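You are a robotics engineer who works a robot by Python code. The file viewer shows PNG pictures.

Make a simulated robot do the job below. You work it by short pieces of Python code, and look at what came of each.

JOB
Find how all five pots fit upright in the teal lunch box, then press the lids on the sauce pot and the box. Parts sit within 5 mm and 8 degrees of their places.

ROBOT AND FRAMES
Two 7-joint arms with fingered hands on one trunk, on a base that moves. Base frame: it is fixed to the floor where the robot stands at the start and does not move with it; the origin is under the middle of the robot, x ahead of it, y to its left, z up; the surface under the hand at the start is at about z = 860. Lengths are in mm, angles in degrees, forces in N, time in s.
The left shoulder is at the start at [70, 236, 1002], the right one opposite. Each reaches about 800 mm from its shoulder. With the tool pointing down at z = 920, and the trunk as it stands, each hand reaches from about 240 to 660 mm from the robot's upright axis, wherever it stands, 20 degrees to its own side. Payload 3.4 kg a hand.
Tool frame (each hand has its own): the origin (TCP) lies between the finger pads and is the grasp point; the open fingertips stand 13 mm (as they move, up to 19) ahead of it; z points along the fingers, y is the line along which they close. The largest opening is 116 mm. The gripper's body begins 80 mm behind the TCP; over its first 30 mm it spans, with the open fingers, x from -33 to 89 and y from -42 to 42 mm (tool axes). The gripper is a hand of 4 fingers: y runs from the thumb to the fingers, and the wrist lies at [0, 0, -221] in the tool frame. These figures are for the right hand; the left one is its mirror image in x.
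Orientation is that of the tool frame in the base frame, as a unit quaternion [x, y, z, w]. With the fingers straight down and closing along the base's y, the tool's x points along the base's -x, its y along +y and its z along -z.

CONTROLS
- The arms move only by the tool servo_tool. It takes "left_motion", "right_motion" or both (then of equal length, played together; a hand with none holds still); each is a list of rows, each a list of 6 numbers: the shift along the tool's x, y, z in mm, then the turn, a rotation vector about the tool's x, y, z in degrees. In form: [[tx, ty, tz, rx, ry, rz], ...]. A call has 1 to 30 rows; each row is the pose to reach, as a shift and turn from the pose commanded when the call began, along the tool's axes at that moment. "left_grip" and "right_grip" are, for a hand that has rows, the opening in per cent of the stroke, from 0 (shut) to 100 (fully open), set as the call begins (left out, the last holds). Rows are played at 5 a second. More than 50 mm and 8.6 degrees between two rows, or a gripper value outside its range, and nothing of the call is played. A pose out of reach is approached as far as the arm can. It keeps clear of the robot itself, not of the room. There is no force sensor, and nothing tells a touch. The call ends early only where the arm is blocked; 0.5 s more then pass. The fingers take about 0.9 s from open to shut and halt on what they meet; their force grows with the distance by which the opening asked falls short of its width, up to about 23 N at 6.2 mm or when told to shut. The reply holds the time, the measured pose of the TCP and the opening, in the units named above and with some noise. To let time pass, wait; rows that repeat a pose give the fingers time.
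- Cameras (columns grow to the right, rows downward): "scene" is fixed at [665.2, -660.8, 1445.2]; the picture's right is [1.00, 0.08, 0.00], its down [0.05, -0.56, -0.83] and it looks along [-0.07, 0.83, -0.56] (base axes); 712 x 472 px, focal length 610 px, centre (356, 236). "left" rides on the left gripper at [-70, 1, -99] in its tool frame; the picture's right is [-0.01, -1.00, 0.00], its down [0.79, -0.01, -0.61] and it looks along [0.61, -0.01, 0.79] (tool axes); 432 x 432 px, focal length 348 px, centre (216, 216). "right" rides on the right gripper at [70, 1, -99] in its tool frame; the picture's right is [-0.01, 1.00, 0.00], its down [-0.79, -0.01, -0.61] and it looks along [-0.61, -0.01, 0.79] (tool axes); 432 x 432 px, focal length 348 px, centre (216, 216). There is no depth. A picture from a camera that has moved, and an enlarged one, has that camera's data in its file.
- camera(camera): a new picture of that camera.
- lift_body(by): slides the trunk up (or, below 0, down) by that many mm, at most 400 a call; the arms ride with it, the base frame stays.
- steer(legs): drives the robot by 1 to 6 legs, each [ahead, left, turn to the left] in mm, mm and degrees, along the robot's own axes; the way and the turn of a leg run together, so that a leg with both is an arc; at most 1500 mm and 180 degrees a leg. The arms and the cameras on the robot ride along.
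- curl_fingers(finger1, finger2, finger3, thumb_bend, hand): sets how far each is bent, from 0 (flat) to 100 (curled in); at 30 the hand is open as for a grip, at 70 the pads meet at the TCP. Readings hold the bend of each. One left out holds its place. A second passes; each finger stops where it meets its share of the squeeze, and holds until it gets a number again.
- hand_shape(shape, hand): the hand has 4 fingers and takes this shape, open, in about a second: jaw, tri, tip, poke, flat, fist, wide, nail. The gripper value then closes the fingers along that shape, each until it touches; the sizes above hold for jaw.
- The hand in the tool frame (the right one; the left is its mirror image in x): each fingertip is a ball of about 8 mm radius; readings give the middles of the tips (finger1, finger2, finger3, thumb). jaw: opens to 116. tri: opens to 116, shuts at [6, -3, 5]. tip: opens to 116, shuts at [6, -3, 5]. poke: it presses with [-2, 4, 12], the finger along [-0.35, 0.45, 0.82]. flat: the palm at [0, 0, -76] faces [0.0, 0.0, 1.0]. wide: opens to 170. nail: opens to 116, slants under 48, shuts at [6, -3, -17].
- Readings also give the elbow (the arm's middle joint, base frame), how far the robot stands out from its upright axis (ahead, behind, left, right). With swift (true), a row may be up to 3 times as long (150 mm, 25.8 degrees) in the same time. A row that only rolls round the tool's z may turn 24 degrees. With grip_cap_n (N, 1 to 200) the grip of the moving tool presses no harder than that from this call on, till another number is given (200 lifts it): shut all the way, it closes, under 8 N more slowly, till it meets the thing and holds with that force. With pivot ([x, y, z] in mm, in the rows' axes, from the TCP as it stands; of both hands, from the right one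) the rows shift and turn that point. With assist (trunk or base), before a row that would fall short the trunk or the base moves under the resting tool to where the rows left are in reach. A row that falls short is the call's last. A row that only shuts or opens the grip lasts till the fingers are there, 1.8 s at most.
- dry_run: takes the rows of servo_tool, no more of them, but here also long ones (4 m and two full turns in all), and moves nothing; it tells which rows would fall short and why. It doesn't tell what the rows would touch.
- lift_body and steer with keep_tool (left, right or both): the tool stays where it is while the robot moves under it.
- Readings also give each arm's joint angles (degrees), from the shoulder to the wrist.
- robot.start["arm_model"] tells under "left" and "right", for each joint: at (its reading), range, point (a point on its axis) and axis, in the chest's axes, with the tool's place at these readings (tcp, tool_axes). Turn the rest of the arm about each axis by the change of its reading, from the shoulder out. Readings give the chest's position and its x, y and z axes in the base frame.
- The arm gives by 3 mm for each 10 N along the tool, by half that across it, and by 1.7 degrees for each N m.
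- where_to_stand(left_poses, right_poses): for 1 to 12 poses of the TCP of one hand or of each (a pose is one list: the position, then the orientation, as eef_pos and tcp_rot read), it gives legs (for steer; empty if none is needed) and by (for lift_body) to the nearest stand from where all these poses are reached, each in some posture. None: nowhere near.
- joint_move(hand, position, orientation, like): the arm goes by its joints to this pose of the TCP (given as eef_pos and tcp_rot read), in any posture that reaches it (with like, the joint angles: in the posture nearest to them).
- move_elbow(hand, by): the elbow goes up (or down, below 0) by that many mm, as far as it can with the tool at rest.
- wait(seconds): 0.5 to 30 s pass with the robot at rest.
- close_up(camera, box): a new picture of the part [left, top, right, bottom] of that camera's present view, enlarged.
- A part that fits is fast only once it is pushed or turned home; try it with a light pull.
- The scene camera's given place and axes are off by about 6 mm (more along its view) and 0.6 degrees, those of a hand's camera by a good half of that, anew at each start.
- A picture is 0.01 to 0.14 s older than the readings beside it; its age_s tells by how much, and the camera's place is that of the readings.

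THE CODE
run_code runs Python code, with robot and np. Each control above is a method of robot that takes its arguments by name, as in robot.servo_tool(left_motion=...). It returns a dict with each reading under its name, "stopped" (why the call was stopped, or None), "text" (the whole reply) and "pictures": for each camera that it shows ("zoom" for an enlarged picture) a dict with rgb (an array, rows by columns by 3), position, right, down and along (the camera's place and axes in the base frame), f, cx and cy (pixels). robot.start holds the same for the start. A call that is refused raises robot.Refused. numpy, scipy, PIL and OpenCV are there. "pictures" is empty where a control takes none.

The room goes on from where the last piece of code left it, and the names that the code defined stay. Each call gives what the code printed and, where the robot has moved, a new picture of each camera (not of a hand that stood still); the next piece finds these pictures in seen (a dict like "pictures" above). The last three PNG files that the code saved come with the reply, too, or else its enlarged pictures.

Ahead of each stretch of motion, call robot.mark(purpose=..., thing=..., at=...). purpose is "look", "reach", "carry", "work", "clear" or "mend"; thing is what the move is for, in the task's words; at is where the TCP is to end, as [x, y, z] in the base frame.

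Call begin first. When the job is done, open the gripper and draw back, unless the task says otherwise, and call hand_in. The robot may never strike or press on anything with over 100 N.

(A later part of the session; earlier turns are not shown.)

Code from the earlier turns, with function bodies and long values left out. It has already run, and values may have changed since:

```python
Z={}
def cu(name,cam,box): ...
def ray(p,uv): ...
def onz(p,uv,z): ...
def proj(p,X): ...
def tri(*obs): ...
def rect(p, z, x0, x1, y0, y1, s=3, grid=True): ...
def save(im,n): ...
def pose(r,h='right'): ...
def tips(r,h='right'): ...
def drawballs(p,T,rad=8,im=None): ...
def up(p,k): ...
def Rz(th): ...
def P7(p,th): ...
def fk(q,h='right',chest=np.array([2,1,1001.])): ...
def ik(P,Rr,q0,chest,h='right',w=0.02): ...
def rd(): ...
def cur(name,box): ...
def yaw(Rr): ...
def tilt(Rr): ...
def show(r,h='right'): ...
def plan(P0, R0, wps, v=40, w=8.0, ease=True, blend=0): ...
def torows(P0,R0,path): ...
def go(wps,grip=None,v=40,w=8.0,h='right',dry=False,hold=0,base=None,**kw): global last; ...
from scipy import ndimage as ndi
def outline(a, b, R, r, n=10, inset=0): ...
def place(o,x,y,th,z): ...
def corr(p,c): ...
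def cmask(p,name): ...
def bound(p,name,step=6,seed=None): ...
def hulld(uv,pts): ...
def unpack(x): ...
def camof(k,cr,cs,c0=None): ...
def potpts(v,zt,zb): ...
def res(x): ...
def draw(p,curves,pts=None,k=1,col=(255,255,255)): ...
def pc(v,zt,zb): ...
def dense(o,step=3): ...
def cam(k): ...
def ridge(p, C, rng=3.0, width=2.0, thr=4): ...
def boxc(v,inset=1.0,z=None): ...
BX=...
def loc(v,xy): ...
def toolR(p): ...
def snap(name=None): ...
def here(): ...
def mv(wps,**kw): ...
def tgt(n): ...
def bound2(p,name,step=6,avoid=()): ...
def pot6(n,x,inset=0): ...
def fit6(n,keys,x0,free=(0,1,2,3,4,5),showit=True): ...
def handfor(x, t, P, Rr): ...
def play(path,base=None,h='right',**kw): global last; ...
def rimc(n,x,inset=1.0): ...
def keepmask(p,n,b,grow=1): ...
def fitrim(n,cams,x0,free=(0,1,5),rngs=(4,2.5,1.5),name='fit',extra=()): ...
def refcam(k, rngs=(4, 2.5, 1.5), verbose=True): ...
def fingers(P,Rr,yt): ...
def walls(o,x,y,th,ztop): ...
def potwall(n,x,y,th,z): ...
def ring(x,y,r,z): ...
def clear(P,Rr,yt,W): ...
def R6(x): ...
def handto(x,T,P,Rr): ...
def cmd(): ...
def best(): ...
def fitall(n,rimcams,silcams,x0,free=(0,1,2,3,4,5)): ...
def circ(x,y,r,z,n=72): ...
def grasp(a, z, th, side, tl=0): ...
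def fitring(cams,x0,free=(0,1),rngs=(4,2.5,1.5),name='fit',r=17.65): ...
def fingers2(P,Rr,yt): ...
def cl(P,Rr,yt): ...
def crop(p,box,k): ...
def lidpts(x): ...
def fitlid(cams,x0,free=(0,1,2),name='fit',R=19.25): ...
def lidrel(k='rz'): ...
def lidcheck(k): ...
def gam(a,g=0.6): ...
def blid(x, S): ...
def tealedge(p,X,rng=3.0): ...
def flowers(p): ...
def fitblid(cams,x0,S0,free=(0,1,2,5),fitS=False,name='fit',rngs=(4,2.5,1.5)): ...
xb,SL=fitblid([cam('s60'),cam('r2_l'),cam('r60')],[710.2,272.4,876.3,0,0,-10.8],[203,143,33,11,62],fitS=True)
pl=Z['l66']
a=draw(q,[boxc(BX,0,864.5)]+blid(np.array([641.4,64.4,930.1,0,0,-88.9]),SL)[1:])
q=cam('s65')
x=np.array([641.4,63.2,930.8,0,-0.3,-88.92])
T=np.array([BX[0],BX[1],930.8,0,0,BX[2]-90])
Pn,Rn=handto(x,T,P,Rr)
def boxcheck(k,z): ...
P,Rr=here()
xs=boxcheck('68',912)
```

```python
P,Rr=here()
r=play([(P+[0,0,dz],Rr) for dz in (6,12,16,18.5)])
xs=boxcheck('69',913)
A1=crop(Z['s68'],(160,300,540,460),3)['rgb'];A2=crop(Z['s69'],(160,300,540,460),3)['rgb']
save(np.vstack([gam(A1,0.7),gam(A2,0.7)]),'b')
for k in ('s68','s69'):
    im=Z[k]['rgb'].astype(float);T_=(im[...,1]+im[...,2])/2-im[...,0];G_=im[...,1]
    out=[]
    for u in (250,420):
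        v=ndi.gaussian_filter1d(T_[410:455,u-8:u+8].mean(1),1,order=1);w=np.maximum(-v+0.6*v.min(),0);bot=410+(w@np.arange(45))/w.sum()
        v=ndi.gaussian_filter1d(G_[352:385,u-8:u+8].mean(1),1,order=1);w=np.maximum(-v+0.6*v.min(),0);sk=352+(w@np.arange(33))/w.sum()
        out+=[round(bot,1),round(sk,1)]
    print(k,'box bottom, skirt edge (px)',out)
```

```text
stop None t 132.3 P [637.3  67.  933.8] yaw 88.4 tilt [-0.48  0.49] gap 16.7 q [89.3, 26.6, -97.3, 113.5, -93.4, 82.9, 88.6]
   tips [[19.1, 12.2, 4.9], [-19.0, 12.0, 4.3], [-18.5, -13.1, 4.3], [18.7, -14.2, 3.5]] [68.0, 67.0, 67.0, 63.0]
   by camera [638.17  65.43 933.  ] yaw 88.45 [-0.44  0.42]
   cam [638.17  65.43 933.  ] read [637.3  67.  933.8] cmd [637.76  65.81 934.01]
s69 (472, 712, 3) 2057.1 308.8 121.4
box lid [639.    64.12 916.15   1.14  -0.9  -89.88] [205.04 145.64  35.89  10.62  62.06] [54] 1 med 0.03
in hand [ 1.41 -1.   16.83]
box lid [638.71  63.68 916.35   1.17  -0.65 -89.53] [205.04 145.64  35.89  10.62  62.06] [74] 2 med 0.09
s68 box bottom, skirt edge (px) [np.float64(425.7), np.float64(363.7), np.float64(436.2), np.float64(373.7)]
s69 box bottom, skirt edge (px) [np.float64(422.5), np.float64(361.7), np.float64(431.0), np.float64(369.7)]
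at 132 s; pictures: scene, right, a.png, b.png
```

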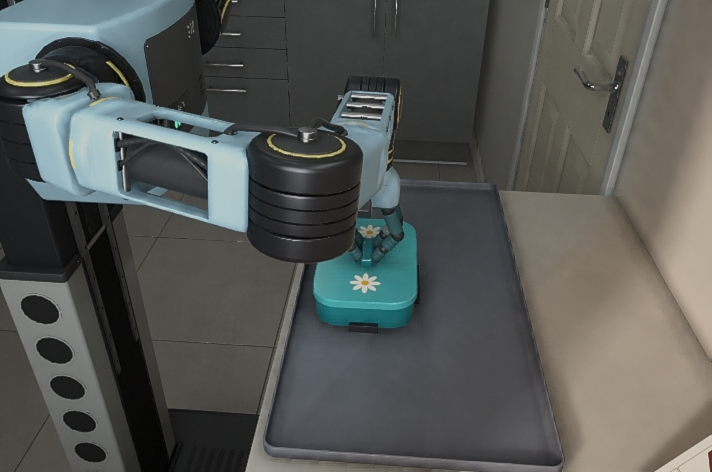

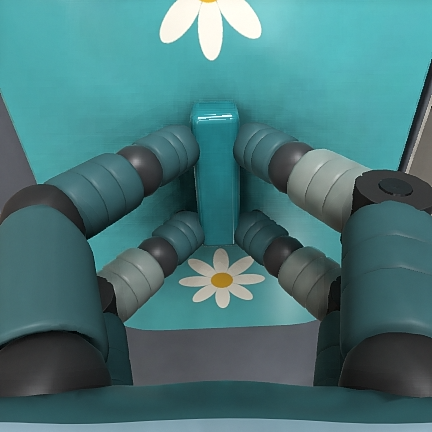

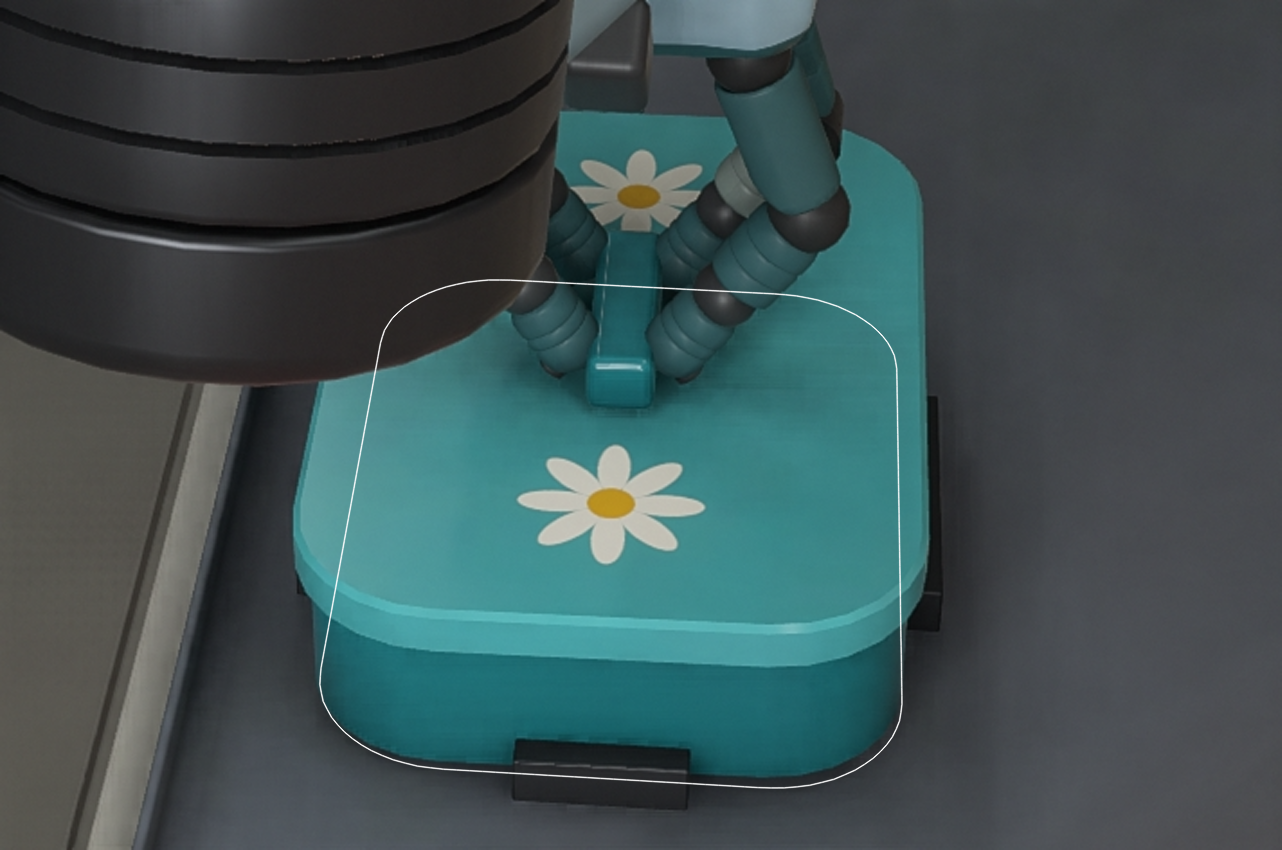

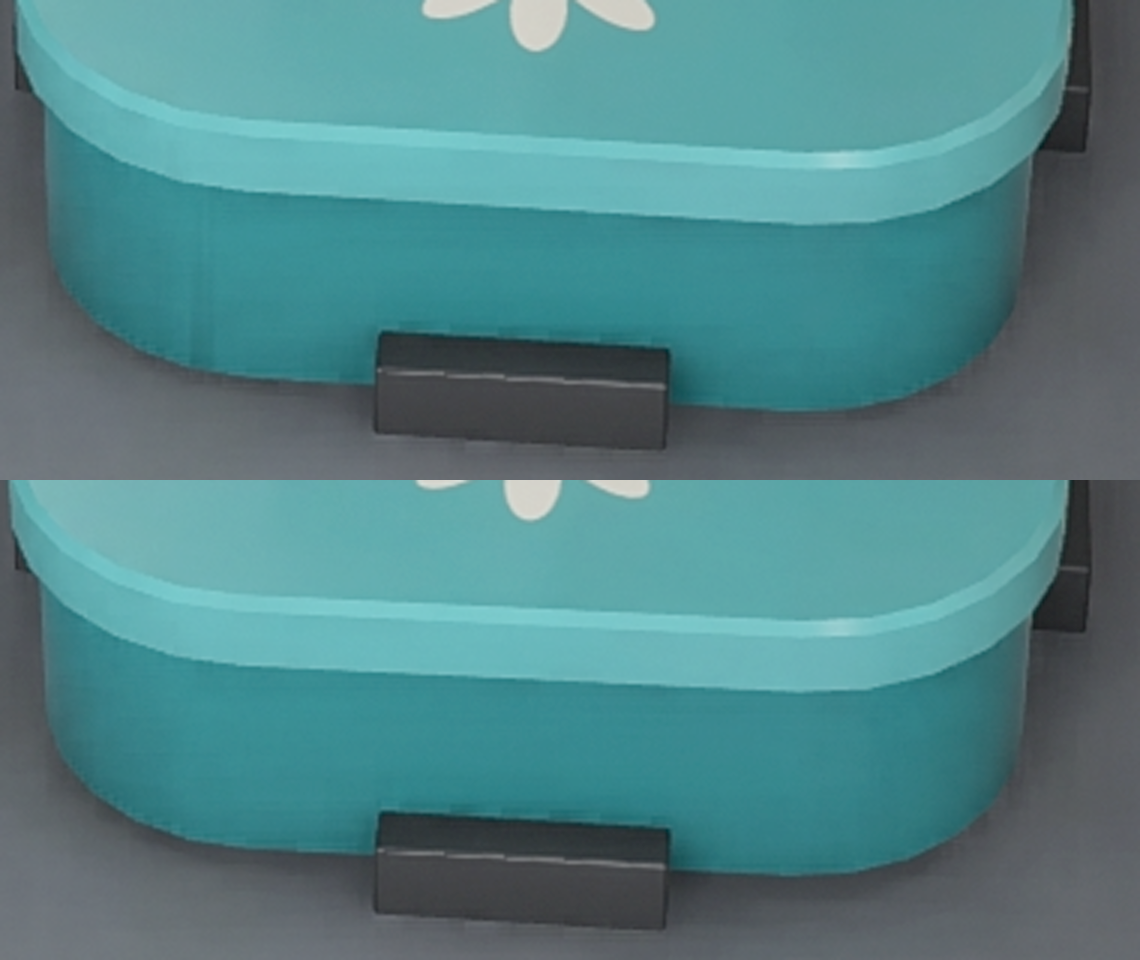

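```python
P,Rr=here()
r=play([(P+[0.4,0,dz],Rr) for dz in (-3,-5.5)])
robot.mark(purpose='clear',thing='lid of the box',at=[620,-130,1080])
P,Rr=here()
r=play([(P+dd,Rr) for dd in ([0,0,1],[0,0,2],[0,0,10],[0,0,32],[-1,-10,65],[-4,-42,100],[-9,-85,125],[-14,-130,143],[-17,-170,150],[-18,-192,152])],right_grip=100)
cu('s70','scene',[290,195,450,345])
xs,_=fitblid([cam('s70')],np.array([BX[0],BX[1],912.8,0,0,BX[2]-90]),SL,free=(0,2,3,4,5),name=None)
save(draw(cam('s70'),[boxc(BX,0,864.5)],k=1.6),'a')
```

```text
stop None t 133.0 P [638.8  67.  927.8] yaw 88.5 tilt [-0.56  0.25] gap 16.7 q [88.8, 26.2, -97.7, 112.8, -93.9, 82.6, 88.4]
   tips [[19.1, 12.2, 4.9], [-19.0, 12.0, 4.3], [-18.5, -13.1, 4.3], [18.7, -14.2, 3.5]] [68.0, 67.0, 67.0, 63.0]
   by camera [638.13  65.86 928.4 ] yaw 88.65 [-0.49  0.26]
stop None t 136.7 P [ 617.5 -124.1 1079. ] yaw 88.5 tilt [-0.56  0.25] gap 115.8 q [102.0, 67.4, -81.4, 129.6, -73.2, 101.9, 65.7]
   tips [[18.9, 66.0, 5.6], [-18.9, 66.4, 5.0], [-18.5, -66.5, 4.1], [18.6, -66.1, 4.7]] [30.0, 30.0, 30.0, 29.0]
   by camera [ 617.06 -126.12 1079.46] yaw 88.47 [-0.49  0.4 ]
s70 (472, 712, 3) 1920.0 311.9 129.0
box lid [640.04  63.68 912.57   0.09  -0.3  -89.58] [205.04 145.64  35.89  10.62  62.06] [104] 2 med 0.18
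at 137 s; pictures: scene, right, a.png
```

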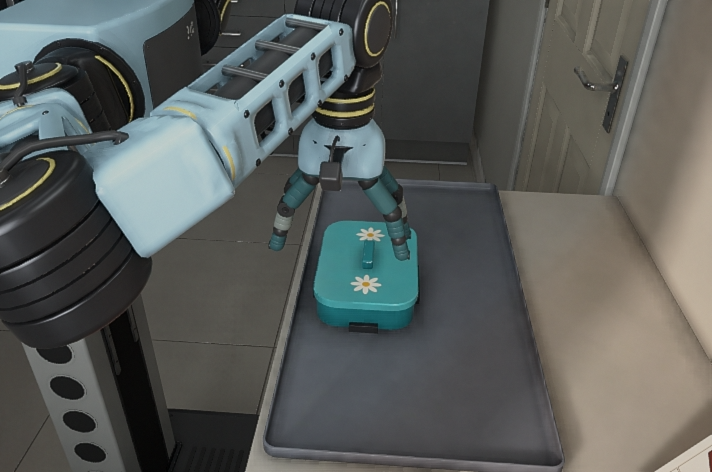

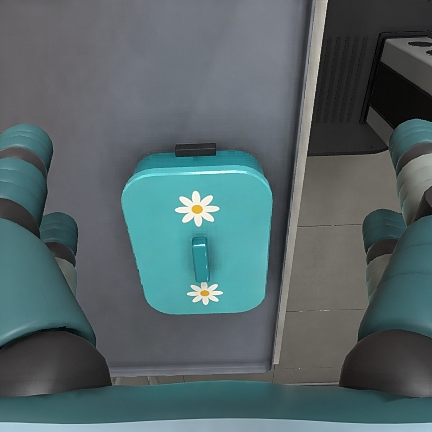

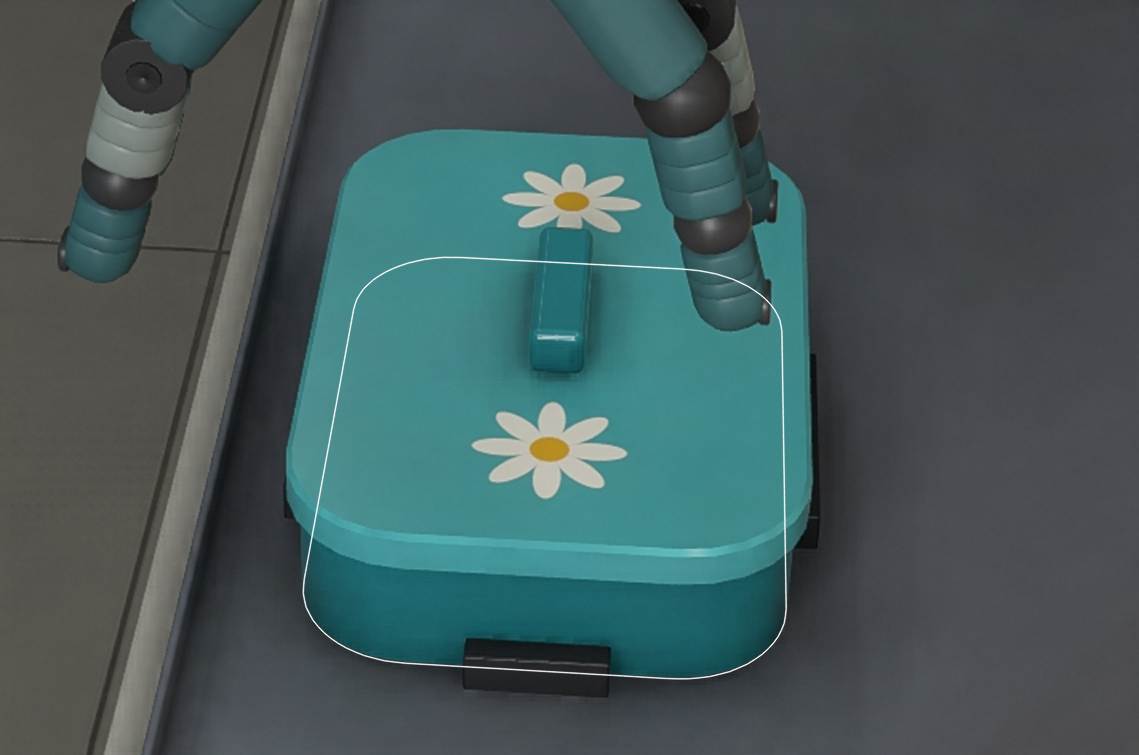

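Request:
hand_in()

```text
Handed in.
```

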